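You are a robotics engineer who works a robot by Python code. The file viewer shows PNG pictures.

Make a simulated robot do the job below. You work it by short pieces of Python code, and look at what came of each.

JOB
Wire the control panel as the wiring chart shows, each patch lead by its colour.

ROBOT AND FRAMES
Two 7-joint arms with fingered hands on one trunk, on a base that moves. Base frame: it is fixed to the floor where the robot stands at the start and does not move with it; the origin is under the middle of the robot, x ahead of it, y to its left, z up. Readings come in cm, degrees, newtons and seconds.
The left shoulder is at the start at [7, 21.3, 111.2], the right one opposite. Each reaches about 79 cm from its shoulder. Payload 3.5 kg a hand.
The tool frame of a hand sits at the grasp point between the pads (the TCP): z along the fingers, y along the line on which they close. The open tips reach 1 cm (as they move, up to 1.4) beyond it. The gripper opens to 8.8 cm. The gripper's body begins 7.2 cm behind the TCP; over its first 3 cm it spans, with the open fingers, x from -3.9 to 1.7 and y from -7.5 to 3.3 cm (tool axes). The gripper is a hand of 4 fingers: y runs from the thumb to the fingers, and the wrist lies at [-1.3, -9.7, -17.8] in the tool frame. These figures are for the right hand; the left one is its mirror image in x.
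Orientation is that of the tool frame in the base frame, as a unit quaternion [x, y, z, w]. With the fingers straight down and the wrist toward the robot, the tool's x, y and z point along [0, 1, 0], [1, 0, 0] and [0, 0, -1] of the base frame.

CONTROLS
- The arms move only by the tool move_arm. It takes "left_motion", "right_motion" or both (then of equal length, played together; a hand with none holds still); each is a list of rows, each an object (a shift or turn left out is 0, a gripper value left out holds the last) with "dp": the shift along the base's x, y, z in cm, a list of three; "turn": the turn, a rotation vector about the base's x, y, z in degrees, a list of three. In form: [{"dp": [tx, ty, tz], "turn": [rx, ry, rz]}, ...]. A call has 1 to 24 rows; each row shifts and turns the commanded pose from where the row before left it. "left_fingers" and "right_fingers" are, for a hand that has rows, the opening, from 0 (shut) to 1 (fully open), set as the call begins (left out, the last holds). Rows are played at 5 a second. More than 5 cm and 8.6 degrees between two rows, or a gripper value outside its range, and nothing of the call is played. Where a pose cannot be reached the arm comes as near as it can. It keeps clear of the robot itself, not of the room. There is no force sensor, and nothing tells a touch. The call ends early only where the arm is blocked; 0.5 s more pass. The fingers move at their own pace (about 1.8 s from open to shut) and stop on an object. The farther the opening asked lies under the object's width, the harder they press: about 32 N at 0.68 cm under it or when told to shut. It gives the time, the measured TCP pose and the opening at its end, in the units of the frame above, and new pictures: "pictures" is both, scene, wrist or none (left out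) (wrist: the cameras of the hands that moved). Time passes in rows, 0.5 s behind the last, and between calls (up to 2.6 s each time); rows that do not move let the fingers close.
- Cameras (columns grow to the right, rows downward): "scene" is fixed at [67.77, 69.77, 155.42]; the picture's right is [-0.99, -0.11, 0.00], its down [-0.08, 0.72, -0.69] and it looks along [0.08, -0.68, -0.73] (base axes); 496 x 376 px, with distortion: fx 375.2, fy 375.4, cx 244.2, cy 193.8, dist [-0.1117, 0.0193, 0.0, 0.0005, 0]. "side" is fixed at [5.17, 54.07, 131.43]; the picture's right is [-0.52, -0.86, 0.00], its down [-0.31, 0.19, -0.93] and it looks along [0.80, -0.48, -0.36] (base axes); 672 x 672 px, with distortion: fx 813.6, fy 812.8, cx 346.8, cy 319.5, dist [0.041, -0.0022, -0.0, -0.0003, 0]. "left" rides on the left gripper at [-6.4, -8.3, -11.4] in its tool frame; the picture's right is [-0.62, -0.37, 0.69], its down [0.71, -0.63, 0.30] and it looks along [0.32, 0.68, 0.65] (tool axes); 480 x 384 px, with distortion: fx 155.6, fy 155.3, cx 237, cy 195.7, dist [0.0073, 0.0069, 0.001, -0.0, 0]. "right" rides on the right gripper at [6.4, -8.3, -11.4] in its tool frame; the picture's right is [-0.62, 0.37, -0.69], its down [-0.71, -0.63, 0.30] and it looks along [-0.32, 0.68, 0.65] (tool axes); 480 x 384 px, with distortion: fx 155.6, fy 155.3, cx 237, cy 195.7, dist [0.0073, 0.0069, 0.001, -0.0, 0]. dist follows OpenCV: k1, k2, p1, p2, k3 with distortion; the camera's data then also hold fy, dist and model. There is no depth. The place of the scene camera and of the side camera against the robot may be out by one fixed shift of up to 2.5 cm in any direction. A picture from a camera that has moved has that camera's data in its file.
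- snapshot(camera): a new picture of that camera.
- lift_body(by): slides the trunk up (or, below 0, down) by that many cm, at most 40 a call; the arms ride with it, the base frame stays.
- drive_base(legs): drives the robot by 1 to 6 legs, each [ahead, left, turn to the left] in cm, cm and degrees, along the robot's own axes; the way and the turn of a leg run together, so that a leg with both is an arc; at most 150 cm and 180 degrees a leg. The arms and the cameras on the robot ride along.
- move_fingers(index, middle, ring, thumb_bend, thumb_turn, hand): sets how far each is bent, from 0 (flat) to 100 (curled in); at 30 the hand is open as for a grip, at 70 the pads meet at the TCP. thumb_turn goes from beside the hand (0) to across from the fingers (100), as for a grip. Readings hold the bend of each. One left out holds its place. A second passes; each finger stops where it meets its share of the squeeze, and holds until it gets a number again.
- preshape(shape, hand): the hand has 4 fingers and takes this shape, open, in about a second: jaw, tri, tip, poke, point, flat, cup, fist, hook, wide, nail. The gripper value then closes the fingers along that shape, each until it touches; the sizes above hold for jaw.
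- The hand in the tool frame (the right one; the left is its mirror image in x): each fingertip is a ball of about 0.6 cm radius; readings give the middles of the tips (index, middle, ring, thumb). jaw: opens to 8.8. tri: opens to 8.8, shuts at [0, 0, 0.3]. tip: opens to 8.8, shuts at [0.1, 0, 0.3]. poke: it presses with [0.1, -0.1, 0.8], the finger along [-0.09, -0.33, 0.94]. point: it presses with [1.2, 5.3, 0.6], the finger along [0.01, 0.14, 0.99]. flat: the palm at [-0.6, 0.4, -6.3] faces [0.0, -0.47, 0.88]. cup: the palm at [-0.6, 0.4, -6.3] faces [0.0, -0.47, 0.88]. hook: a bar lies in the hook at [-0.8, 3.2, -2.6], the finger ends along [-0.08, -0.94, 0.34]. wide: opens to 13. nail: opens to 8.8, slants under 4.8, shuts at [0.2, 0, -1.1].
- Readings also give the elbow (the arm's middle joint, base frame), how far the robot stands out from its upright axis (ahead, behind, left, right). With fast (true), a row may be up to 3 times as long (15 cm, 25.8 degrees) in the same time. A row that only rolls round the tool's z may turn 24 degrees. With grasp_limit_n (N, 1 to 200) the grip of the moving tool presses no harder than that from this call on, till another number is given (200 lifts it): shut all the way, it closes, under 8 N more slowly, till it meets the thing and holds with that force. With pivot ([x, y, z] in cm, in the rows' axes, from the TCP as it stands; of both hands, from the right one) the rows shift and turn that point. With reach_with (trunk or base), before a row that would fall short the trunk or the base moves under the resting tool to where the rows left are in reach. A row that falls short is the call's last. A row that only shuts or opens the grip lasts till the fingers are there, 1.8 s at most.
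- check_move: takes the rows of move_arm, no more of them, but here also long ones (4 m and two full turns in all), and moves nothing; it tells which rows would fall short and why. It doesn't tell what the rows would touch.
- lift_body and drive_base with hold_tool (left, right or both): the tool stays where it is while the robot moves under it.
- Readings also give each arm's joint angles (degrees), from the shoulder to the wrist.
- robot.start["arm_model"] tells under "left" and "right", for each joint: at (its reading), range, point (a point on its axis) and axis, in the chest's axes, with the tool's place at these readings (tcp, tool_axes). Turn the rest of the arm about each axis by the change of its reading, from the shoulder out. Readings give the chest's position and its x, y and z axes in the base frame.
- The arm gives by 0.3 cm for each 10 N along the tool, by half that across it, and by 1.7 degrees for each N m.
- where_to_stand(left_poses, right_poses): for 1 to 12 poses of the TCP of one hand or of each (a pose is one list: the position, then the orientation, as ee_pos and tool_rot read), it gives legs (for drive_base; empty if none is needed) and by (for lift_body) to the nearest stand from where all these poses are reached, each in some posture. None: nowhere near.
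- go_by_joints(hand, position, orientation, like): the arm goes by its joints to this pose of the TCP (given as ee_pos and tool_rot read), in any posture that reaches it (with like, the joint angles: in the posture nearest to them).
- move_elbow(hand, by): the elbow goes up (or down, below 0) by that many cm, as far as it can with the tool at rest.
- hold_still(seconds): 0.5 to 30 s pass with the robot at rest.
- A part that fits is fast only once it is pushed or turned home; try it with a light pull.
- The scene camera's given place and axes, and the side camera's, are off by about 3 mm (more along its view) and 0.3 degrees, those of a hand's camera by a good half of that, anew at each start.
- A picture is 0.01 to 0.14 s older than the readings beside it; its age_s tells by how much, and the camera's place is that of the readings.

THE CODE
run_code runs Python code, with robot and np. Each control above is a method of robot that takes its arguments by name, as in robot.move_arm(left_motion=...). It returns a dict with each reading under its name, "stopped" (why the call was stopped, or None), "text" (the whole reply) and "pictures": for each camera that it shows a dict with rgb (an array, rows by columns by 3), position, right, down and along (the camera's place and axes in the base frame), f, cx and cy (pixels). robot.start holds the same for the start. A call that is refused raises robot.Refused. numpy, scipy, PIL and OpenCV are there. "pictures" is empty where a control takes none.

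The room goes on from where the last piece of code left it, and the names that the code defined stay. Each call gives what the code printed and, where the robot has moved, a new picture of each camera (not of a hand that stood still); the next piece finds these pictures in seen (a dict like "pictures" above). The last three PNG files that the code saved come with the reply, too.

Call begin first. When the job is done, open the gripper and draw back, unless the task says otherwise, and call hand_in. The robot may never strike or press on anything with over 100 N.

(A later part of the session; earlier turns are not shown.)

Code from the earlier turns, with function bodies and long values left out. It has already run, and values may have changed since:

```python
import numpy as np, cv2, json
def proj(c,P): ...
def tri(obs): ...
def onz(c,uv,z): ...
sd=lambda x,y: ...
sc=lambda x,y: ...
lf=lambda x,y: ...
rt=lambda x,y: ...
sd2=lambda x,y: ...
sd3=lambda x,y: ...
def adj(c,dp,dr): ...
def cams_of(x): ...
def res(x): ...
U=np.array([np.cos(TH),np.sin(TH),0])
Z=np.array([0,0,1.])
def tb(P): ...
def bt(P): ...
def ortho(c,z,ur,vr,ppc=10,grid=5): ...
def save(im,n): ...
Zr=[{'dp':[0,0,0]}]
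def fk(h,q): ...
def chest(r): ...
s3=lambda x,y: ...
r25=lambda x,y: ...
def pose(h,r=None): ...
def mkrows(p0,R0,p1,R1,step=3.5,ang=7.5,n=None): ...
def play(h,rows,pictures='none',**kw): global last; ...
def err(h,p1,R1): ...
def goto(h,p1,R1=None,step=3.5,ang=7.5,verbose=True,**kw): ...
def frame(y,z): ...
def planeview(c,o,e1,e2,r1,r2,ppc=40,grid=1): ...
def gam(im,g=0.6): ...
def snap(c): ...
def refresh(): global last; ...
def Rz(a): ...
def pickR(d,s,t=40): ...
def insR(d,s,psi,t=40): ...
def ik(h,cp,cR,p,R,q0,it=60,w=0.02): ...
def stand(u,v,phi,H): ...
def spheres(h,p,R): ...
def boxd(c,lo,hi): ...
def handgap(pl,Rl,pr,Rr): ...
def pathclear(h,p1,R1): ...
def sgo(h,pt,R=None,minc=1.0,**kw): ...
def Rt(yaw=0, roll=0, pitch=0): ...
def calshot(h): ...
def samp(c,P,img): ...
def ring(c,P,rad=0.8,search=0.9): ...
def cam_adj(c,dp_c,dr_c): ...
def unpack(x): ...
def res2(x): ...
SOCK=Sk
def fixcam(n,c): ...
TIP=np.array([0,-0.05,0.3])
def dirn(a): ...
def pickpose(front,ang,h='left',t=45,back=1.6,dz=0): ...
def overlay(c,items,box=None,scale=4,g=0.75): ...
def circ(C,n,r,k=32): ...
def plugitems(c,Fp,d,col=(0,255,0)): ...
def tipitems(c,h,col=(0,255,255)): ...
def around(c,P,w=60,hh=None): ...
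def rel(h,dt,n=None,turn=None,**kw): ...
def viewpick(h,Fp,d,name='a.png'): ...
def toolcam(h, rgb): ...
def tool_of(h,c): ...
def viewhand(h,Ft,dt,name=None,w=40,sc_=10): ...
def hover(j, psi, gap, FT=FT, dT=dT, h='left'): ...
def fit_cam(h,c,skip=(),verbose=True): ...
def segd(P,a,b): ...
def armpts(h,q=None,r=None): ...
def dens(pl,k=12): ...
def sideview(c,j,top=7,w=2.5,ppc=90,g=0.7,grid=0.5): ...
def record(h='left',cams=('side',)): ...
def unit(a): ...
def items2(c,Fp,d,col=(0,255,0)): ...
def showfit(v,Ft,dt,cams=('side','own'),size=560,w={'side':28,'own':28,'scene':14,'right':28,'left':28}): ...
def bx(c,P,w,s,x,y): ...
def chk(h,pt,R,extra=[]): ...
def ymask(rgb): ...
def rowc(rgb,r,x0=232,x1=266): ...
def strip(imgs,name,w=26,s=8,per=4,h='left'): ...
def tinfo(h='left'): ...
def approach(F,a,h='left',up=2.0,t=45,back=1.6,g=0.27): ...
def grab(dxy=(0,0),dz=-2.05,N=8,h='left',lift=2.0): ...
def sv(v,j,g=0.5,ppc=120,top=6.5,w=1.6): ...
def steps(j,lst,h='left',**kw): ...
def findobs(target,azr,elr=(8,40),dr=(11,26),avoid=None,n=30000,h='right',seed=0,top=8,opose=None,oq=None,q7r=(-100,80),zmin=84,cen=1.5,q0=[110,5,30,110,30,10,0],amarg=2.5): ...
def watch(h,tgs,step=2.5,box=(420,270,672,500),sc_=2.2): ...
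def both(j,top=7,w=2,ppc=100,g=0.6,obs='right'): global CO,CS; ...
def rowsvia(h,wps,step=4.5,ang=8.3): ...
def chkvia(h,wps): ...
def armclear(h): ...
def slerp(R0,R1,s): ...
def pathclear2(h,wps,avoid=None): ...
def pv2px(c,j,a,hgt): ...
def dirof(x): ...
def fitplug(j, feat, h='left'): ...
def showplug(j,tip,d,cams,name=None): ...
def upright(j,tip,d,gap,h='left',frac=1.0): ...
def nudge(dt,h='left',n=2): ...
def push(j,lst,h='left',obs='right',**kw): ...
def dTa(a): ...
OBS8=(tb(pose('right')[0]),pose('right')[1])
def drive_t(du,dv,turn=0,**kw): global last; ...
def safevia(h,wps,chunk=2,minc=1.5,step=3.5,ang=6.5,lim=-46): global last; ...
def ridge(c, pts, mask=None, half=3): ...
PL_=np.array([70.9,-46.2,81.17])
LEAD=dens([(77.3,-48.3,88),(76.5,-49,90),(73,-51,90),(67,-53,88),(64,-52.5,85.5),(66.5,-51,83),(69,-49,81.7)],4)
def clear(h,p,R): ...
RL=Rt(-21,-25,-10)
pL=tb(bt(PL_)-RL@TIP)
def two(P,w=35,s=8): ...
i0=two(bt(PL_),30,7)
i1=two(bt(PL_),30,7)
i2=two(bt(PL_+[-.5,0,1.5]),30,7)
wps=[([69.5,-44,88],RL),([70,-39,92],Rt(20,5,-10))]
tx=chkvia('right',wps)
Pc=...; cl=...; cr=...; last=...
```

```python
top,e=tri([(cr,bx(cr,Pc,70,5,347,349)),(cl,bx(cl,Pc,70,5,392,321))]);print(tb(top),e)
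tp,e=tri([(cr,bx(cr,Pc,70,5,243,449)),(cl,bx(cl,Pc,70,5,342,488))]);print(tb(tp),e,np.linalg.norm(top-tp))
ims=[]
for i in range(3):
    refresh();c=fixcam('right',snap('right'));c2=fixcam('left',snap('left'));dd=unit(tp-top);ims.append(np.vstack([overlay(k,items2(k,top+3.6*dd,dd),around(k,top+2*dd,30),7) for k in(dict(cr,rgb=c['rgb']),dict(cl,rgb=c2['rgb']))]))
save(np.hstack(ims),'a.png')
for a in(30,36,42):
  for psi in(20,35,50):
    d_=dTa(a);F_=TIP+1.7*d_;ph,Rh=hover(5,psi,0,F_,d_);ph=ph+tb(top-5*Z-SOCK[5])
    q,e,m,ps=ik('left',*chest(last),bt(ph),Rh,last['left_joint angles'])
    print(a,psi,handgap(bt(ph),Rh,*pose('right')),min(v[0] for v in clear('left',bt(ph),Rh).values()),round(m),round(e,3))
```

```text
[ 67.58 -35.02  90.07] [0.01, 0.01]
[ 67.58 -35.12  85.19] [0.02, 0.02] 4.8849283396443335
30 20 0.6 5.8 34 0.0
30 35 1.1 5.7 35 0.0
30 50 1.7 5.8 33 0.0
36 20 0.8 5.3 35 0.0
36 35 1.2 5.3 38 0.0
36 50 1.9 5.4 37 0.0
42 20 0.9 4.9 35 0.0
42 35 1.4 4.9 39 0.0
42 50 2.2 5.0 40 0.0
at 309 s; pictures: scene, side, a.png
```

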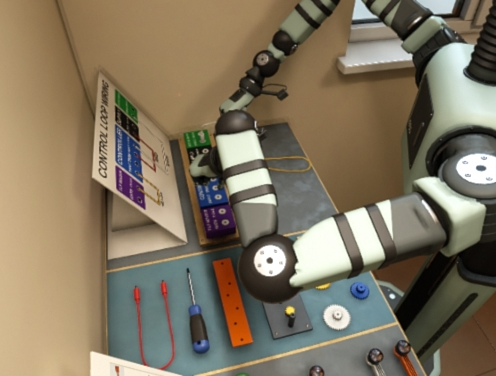

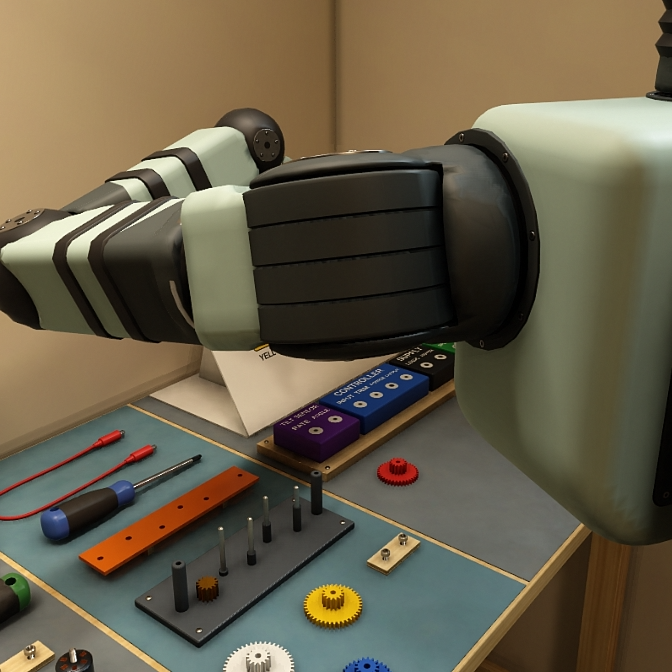

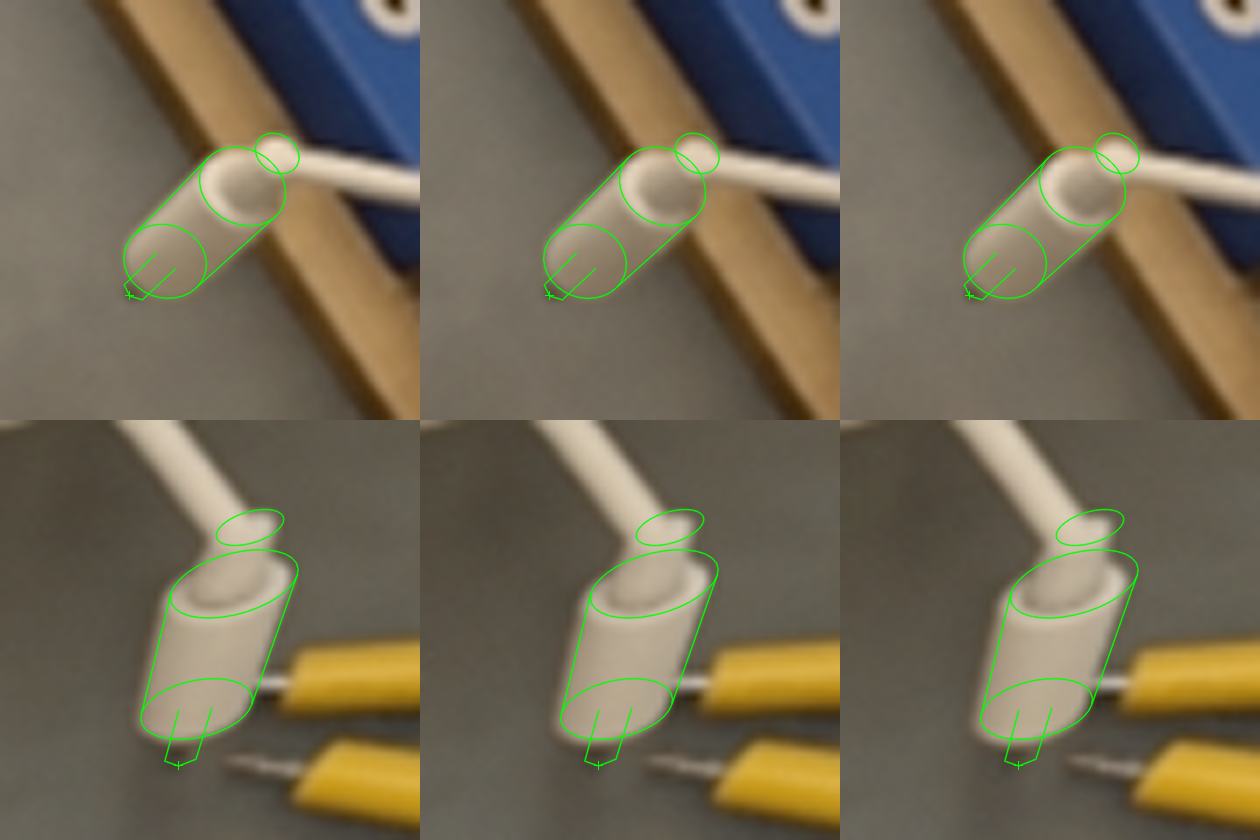

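```python
d_=dTa(37);F_=TIP+np.array([0,0.0,0])+1.75*d_;TOP=np.array([67.6,-35.05,90.05])
def inair(psi):
    ph,Rh=hover(5,psi,0,F_,d_);return ph+TOP-[0,0,5]-tb(SOCK[5]),Rh
for psi in(50,60,70,80,90):
    ph,Rh=inair(psi);hd=tb(Rz(psi)@(-U));wps=[(ph-hd*4+[0,0,1],Rh),(ph,Rh)]
    print(psi,pathclear2('left',wps),chkvia('left',wps))
```

```text
50 {'table': 7.5, 'panel': 5.3, 'wall': 20.8, 'back': 23.0, 'chart': 11.5, 'posts': 13.8, 'other': 1.9} every row is in reach
60 {'table': 7.5, 'panel': 5.5, 'wall': 21.1, 'back': 23.0, 'chart': 11.5, 'posts': 13.8, 'other': 2.5} every row is in reach
70 {'table': 7.5, 'panel': 5.8, 'wall': 21.3, 'back': 23.0, 'chart': 11.5, 'posts': 13.8, 'other': 3.0} every row is in reach
80 {'table': 7.5, 'panel': 6.1, 'wall': 21.5, 'back': 23.0, 'chart': 11.5, 'posts': 13.8, 'other': 1.9} every row is in reach
90 {'table': 7.5, 'panel': 6.5, 'wall': 21.7, 'back': 23.0, 'chart': 11.5, 'posts': 13.8, 'other': 0.4} every row is in reach
at 309 s; pictures: scene, side
```

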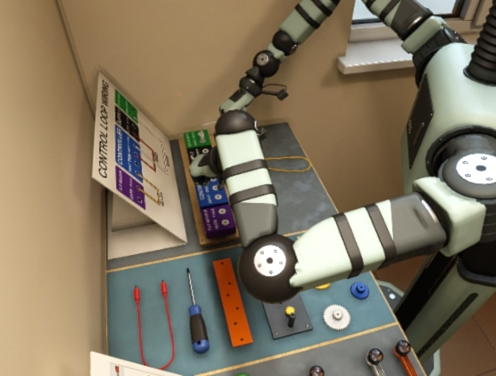

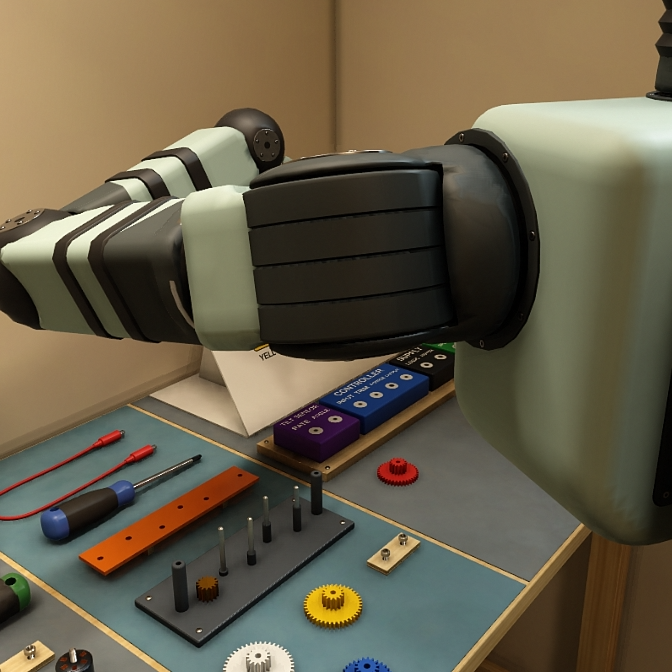

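```python
ph,Rh=inair(66);hd=tb(Rz(66)@(-U))
sgo('left',ph-hd*4+[0,0,0.5],Rh,left_fingers=0.3)
refresh();cl=fit_cam('left',snap('left'),skip=(8,));p,R=tool_of('left',cl);e=ph-tb(p);print(e)
nudge(e,n=4)
refresh();cl=fit_cam('left',snap('left'),skip=(8,));cr=fit_cam('right',snap('right'),skip=(8,));p,R=tool_of('left',cl);print(ph-tb(p))
Fw=p+R@F_;dw=R@d_
def balls(c,p,R,h='left'): return [(circ(p+R@t,p+R@t-c['position'],0.6),(0,255,255)) for t in np.array(last[h+'_fingertips'])[[0,3]]]
save(np.hstack([overlay(c,items2(c,Fw,dw)+balls(c,p,R),around(c,Fw-dw*1.5,36),10) for c in(cl,cr)]),'a.png')
```

```text
left at [ 69.49 -31.16  88.97] err [-0.14 -0.09 -0.03] [-0.02  0.49  0.01] q [61.7, 21.6, 99.8, 104.6, 38.0, 53.2, -29.8] elbow [ 73.43  10.4  105.04] gap 2.33
left sockets [6, 7] corr [ 0.01 -0.08 -0.02  0.04  0.   -0.01] cost 0.5
[-1.69 -3.79 -0.65]
no sockets
no sockets
[ 0.05 -0.05  0.01]
at 313 s; pictures: scene, left, side, a.png
```

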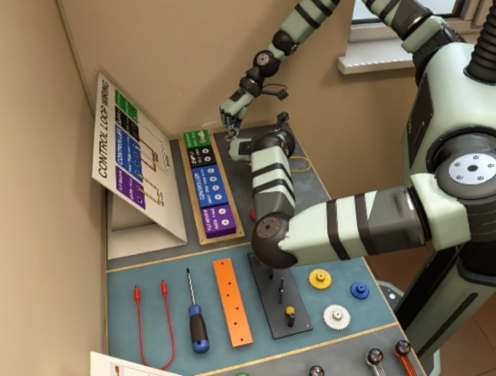

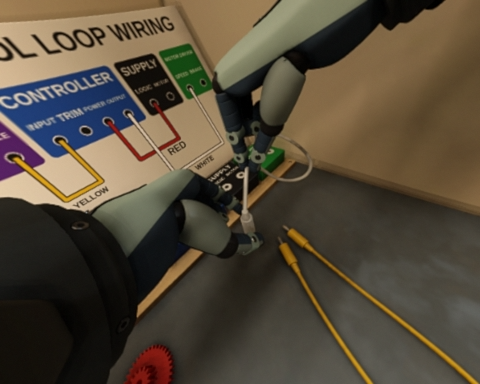

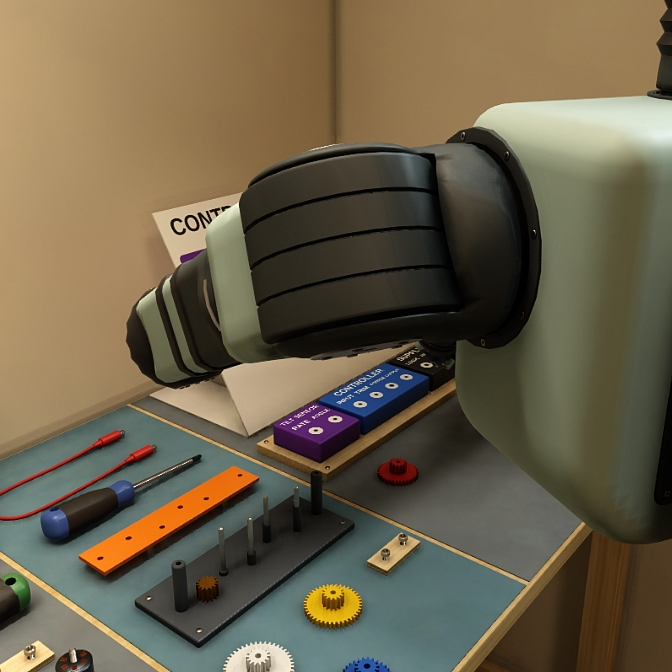

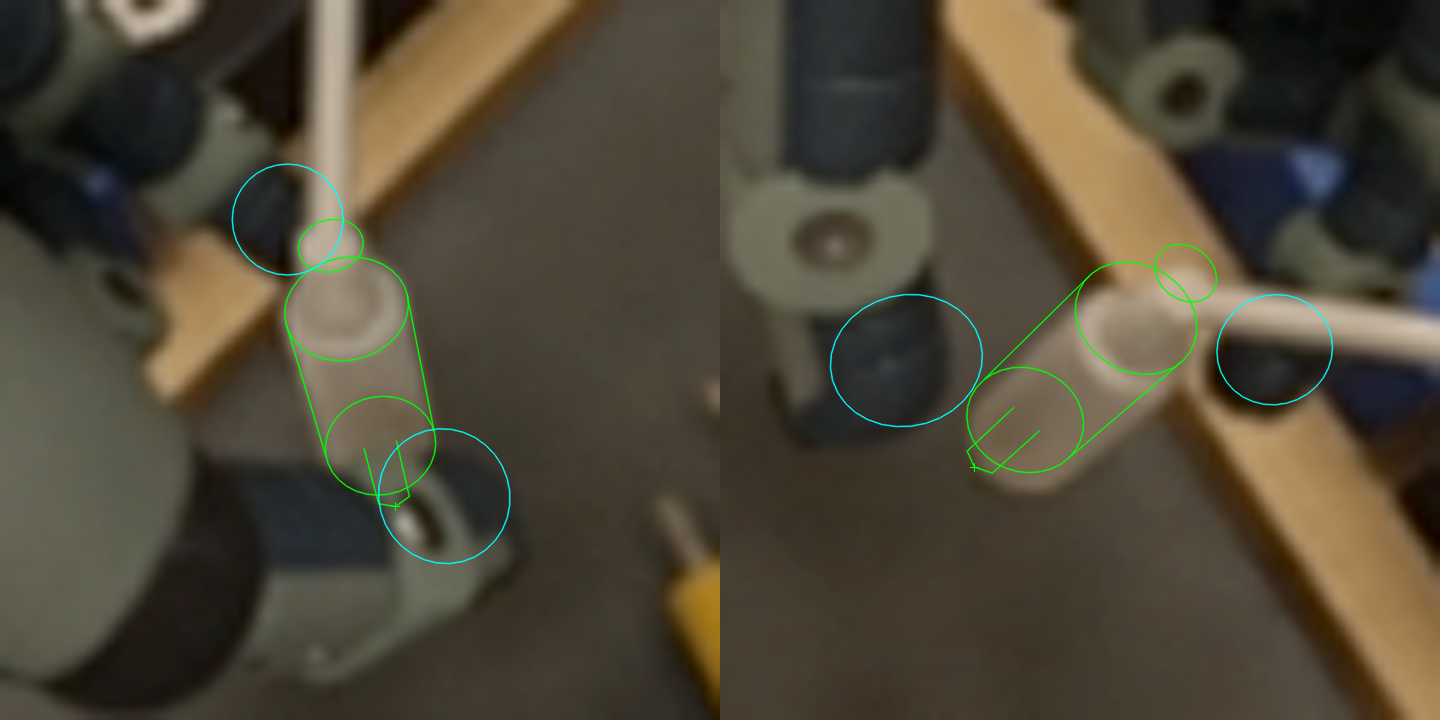

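```python
nudge(hd*0.08,n=1)
play('left',Zr*10,left_fingers=0,grasp_limit_n=8);print(tinfo())
def handviews(F_,d_,w=30,s=9):
    c=toolcam('left',snap('left')['rgb']);return overlay(c,items2(c,F_,d_),around(c,np.zeros(3),w),s,g=.65)
i0=handviews(F_,d_);c=fixcam('right',snap('right'));i1=overlay(c,[],around(c,Fw-dw*1.5,30),9)
save(np.hstack([i0,i1]),'a.png')
```

```text
(316.9, 0.55, [-0.12, 0.99, 0.37], [-0.06, -0.93, 0.29])
at 317 s; pictures: scene, left, side, a.png
```

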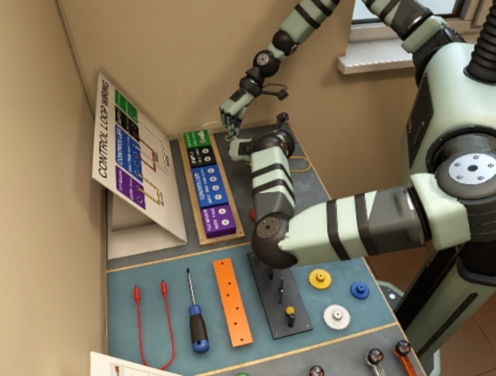

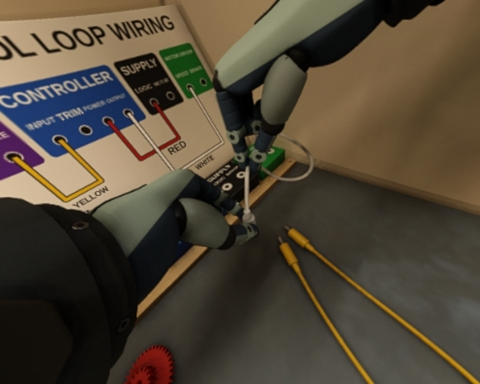

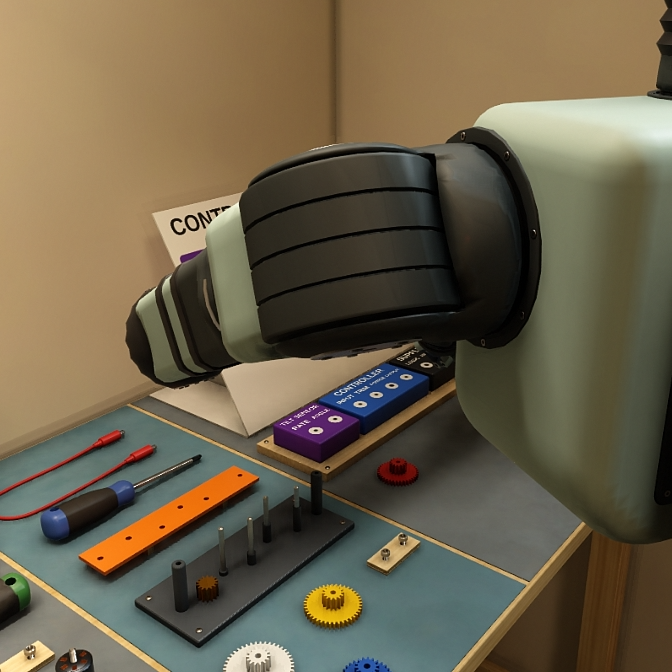

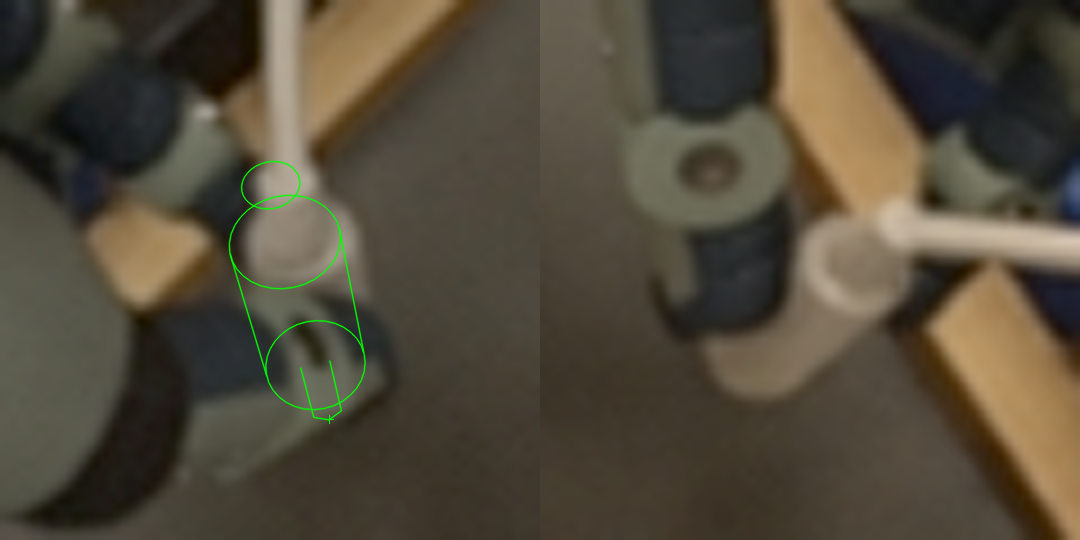

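```python
play('right',Zr*3,right_fingers=0.3)
nudge([-1,-3,7],'right',n=4);print(tb(last['right_elbow']))
play('right',Zr,right_fingers=0.15)
FT1=F_+0.15*np.array([-d_[2],0,d_[0]]);dT1=d_.copy()
ph,Rh=hover(5,45,1.5,FT1,dT1)
wps=[([70,-33,92],Rh),(ph+[0,0,1],Rh),(ph,Rh)]
print(pathclear2('left',wps),chkvia('left',wps))
save(handviews(FT1,dT1),'a.png')
```

```text
[ 35.17 -45.49 133.37]
{'table': 7.3, 'panel': 4.0, 'wall': 20.8, 'back': 22.9, 'chart': 7.9, 'posts': 15.8, 'other': 8.3} every row is in reach
at 321 s; pictures: scene, right, side, a.png
```

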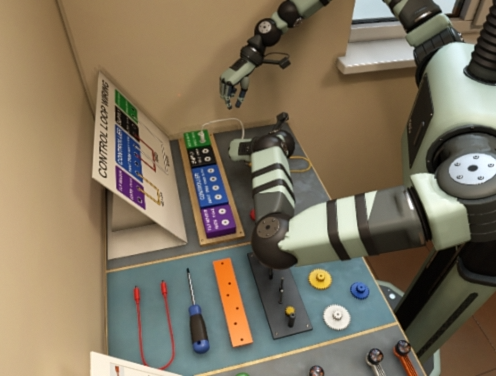

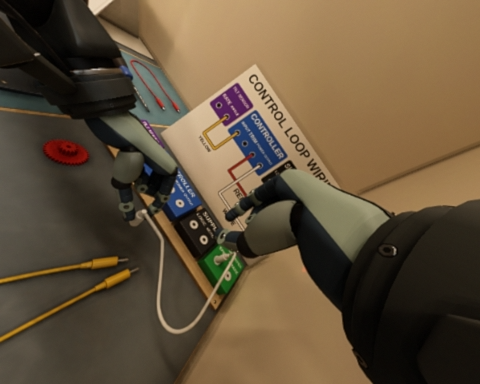

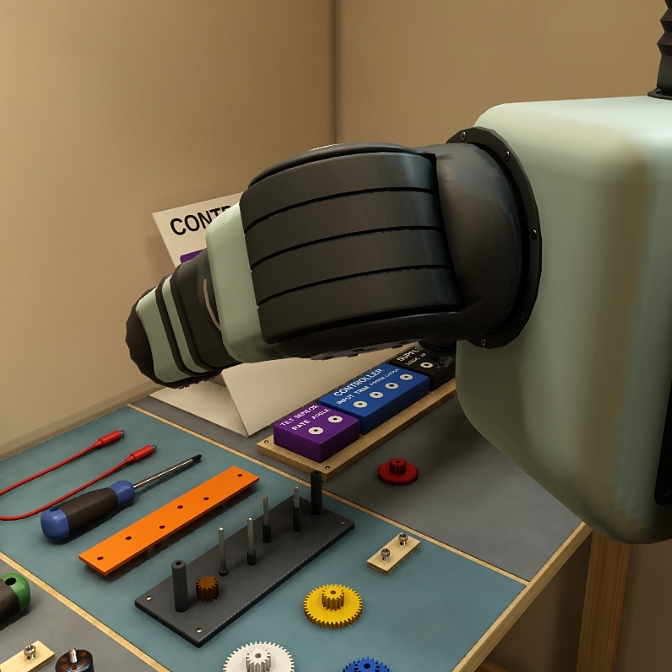

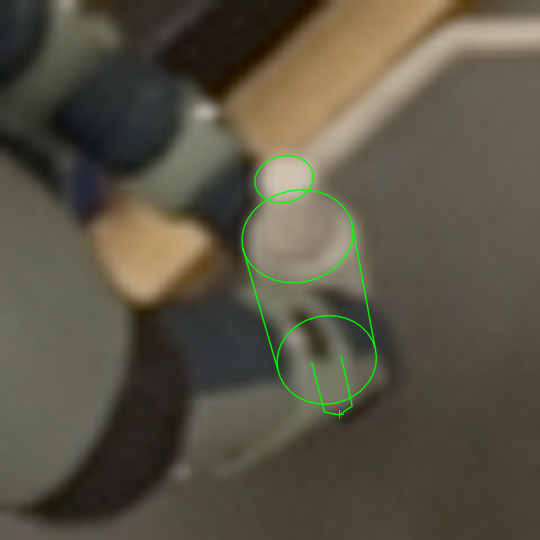

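```python
last=robot.lift_body(by=4.5);print(tb(pose('left')[0]),last['chest position'])
sgo('left',ph+[0,0,2],Rh,step=2.5);sgo('left',ph,Rh,step=1.5)
last=robot.move_elbow(hand='right',by=6);print(tb(last['right_elbow']))
for off in([0,10,0],[-1,8,0],[-2,9,0]):
    wps=[(OBS8[0]+off,OBS8[1])];print(off,pathclear2('right',wps),chkvia('right',wps))
```

```text
[ 67.64 -35.03  92.71] [29.15, 11.21, 122.72]
left at [ 77.44 -34.67  90.82] err [ 0.1  -0.05 -0.05] [-0.15 -0.14 -0.25] q [69.3, 17.7, 94.4, 72.2, 30.4, 10.1, -53.8] elbow [ 74.18   8.   112.54] gap 0.46
left at [ 77.71 -34.54  88.72] err [-0.17 -0.19  0.05] [ 0.07 -0.13  0.13] q [66.4, 16.4, 95.0, 68.1, 28.3, 8.2, -57.8] elbow [ 73.28   7.56 111.09] gap 0.45
[ 40.79 -40.5  140.35]
[0, 10, 0] {'table': 12.3, 'panel': 13.9, 'wall': 3.7, 'back': 28.8, 'chart': 16.5, 'posts': 26.5, 'other': 5.2} every row is in reach
[-1, 8, 0] {'table': 12.3, 'panel': 14.5, 'wall': 3.7, 'back': 29.8, 'chart': 17.3, 'posts': 28.3, 'other': 7.4} every row is in reach
[-2, 9, 0] {'table': 12.3, 'panel': 14.5, 'wall': 3.7, 'back': 30.8, 'chart': 18.2, 'posts': 27.7, 'other': 6.7} every row is in reach
at 326 s; pictures: scene, right, left, side
```

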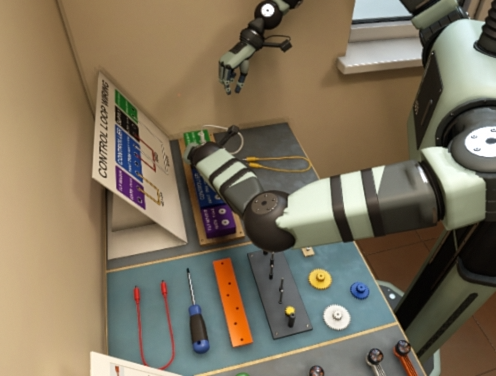

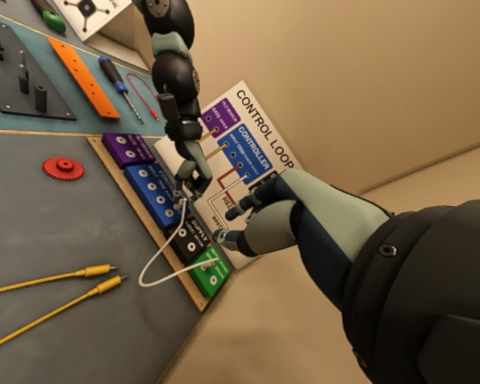

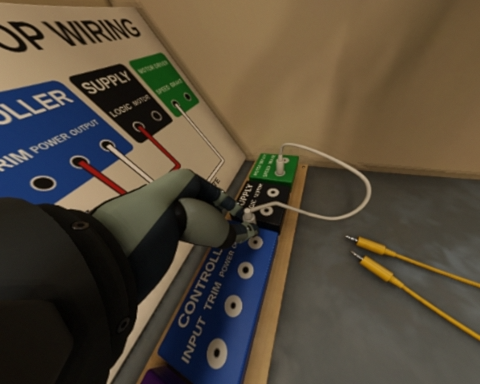

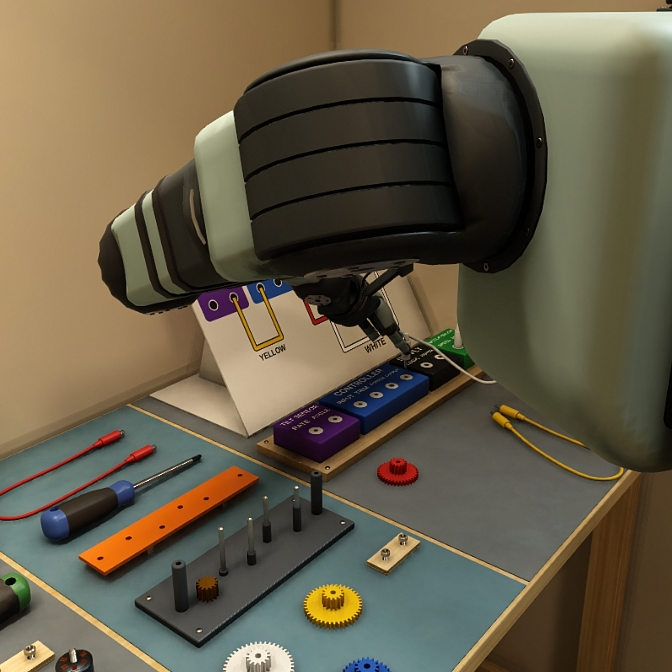

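```python
safevia('right',[(OBS8[0]+[-0.5,9,-1],OBS8[1])],lim=-46)
refresh();save(both(5),'a.png')
```

```text
right at [ 76.2  -44.34  98.06] err [ 0.15 -0.1   0.01] [ 0.23 -0.11  0.09] [112.4, -3.2, 9.8, 105.5, 11.9, 75.0, -76.9] elbow [ 52.27 -33.63 131.52] worst -38.3
right sockets [7, 9] corr [ 0.05 -0.05  0.12  0.02  0.05  0.03] cost 1.2
at 333 s; pictures: scene, right, side, a.png
```

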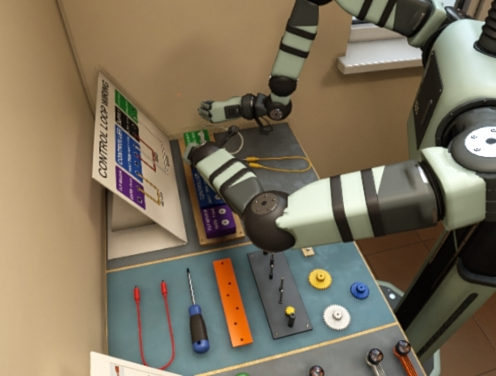

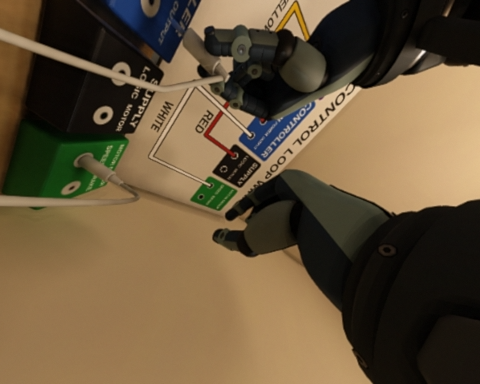

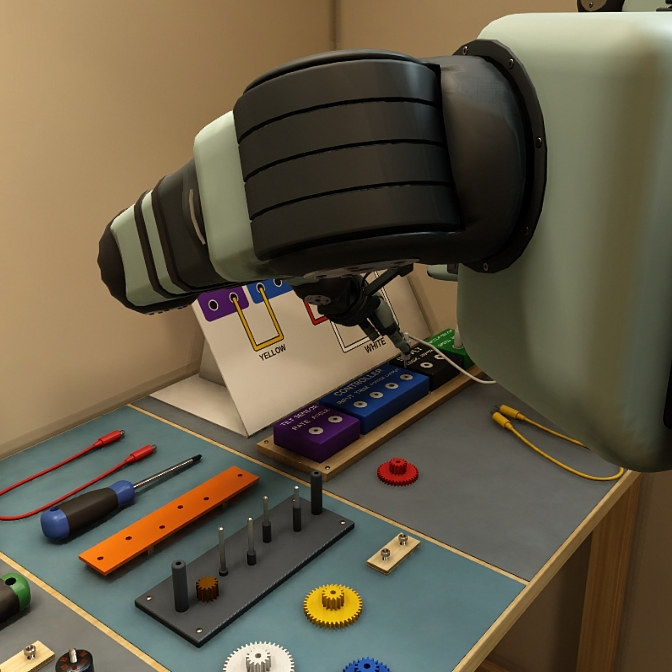

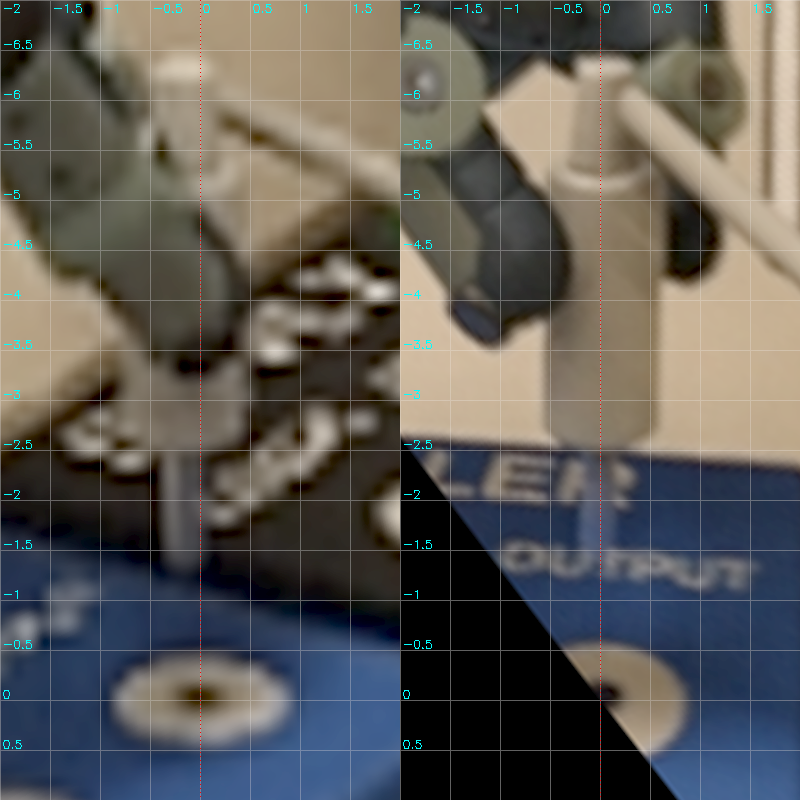

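```python
tip,d=fitplug(5,[(CS,0,-.19,1.3,.5),(CS,1.4,-.17,2.75,.3),(CS,5,-.2,6.3,1),(CO,0,-.03,1.4,.3),(CO,1.4,.0,2.85,.5),(CO,4,.04,5.4,.5),(CO,5,.03,6.35,1)])
nudge([-0.7,2.5,0],'right')
nudge([-tip[0],-tip[1],0.3-tip[2]])
save(both(5,top=5.6,w=1.5,ppc=140),'a.png')
```

```text
tip [0.19 0.05 1.28] tilt deg [-0.54  0.55] res [ 0.01  0.01 -0.02 -0.01  0.    0.04  0.01 -0.   -0.01 -0.03 -0.02 -0.02  0.   -0.01]
right sockets [7, 9] corr [ 0.04 -0.1  -0.01  0.03  0.01  0.02] cost 0.6
at 334 s; pictures: scene, right, left, side, a.png
```

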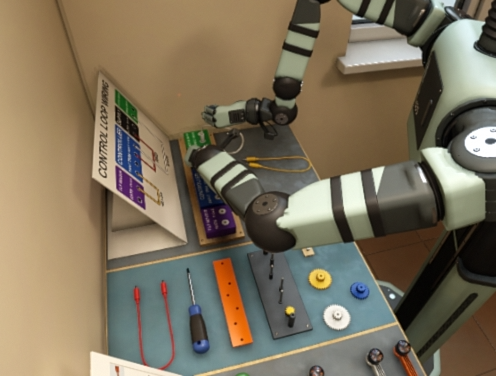

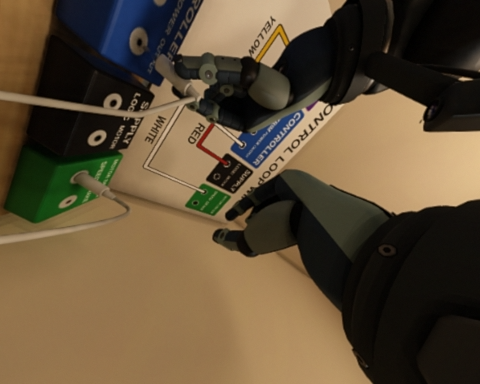

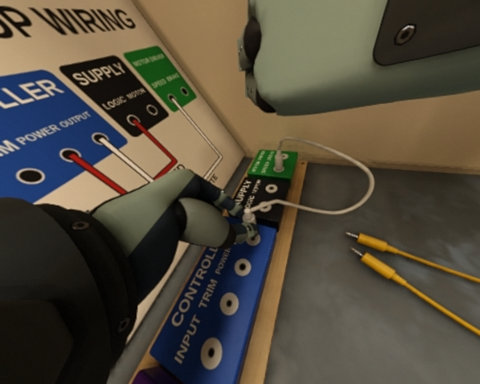

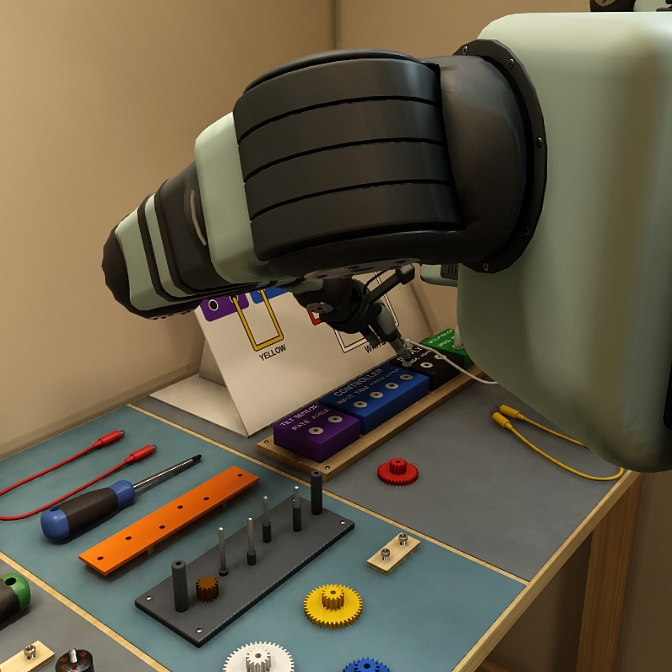

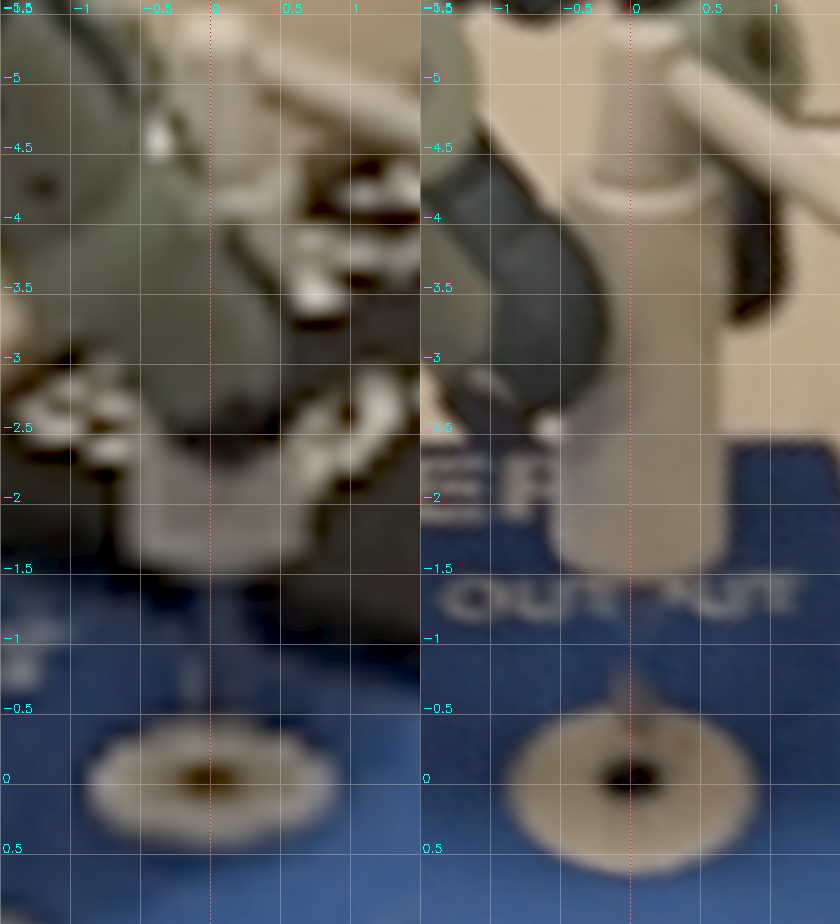

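```python
push(5,[[0.02,0.03,-0.25],[0,0,-0.3]])
```

```text
[0.02, 0.03, -0.25] [ 77.52 -34.6   87.5 ] (335.0, 0.46, [0.02, 1.03, 0.43], [-0.06, -0.93, 0.29])
[0, 0, -0.3] [ 77.5  -34.7   87.29] (335.7, 0.46, [0.02, 1.03, 0.43], [-0.06, -0.93, 0.29])
at 336 s; pictures: scene, left, side, a.png
```

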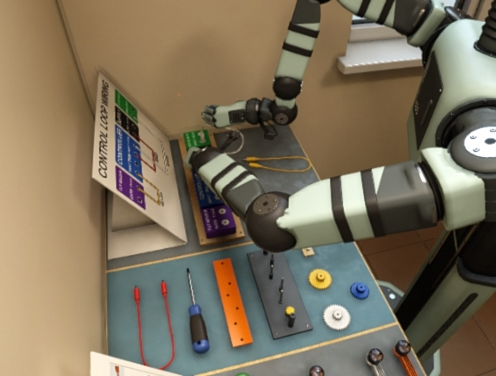

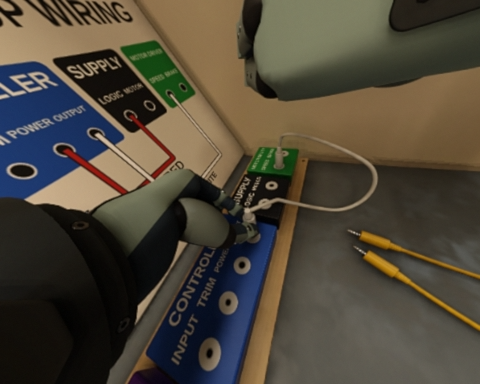

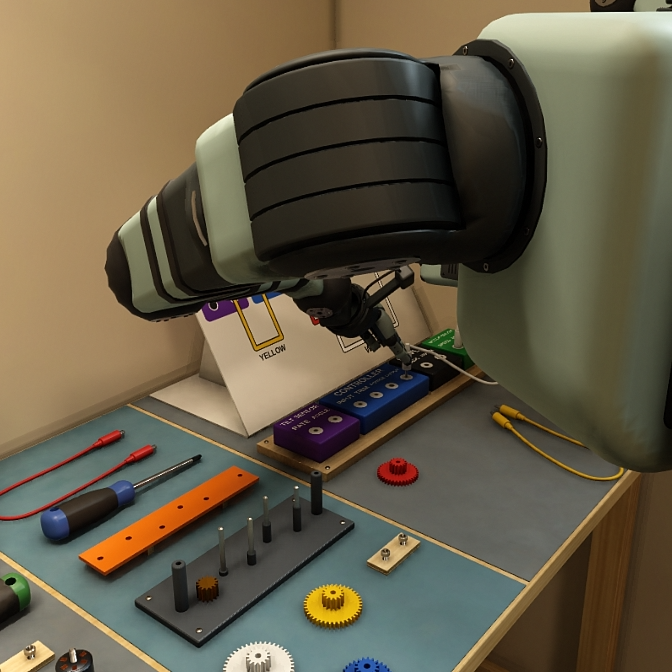

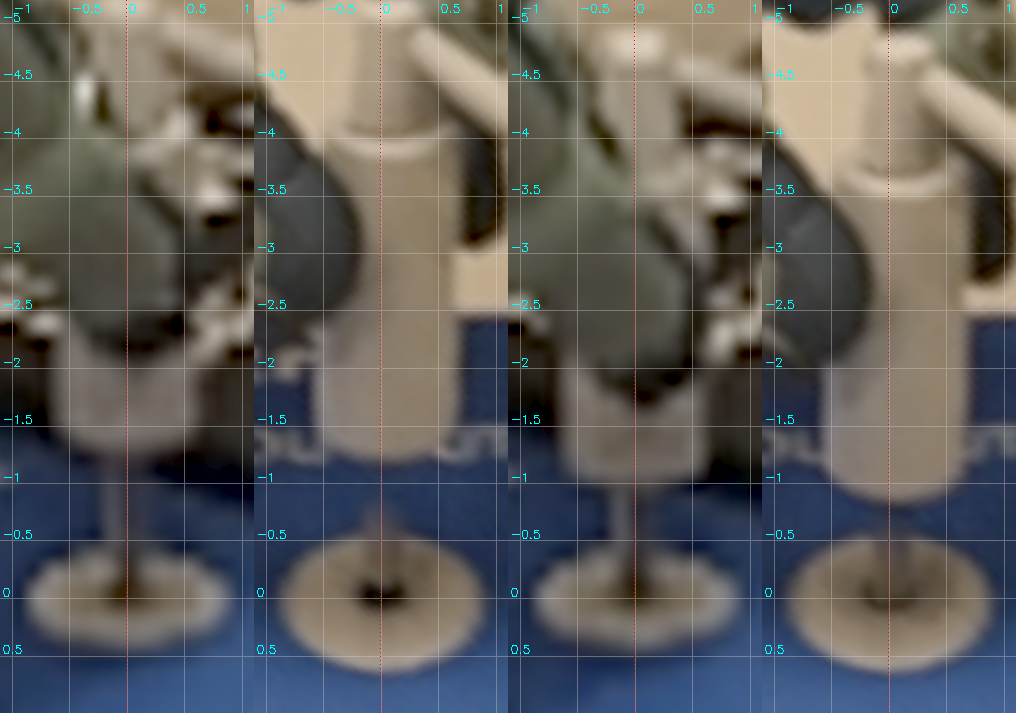

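```python
push(5,[[-0.02,0.06,-0.4],[0,0,-0.45]])
```

```text
[-0.02, 0.06, -0.4] [ 77.67 -34.7   86.94] (336.4, 0.46, [-0.11, 1.01, 0.22], [-0.11, -0.88, 0.28])
[0, 0, -0.45] [ 77.54 -34.74  86.62] (337.3, 0.46, [-0.11, 1.01, 0.22], [-0.11, -0.88, 0.28])
at 337 s; pictures: scene, left, side, a.png
```

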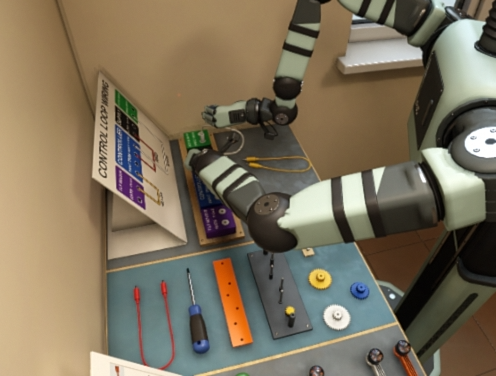

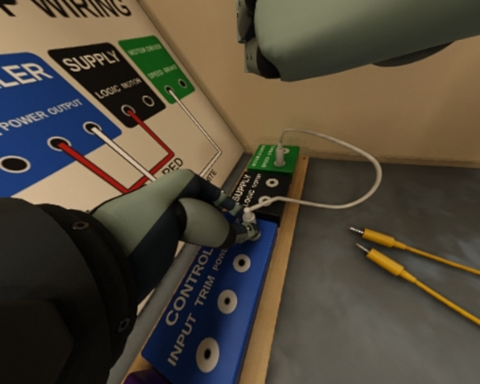

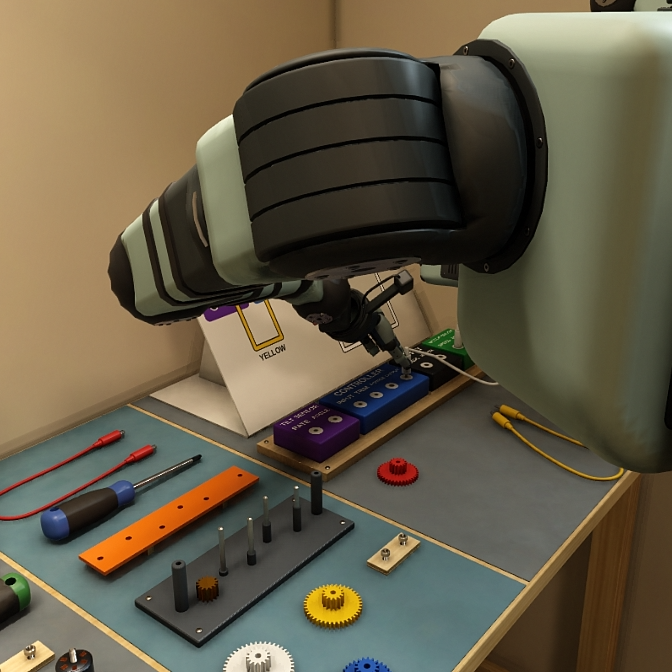

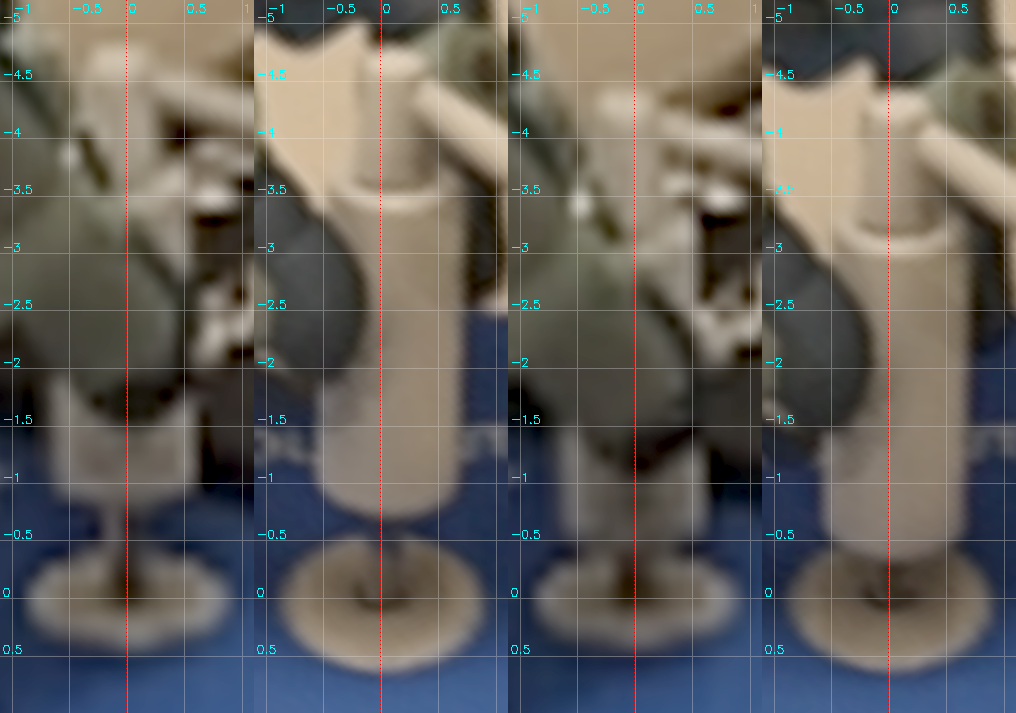

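```python
push(5,[[-0.05,0.08,-0.4],[0.03,0.05,-0.4],[0.05,0.06,-0.4]],left_fingers=0,grasp_limit_n=18)
```

```text
[-0.05, 0.08, -0.4] [ 77.59 -34.6   86.37] (338.2, 0.56, [-0.11, 1.01, 0.22], [-0.12, -0.81, 0.19])
[0.03, 0.05, -0.4] [ 77.57 -34.54  86.24] (338.9, 0.56, [-0.12, 0.9, 0.26], [-0.11, -0.69, 0.22])
[0.05, 0.06, -0.4] [ 77.64 -34.66  85.79] (339.7, 0.55, [-0.12, 0.9, 0.26], [-0.18, -0.83, 0.23])
at 340 s; pictures: scene, left, side, a.png
```

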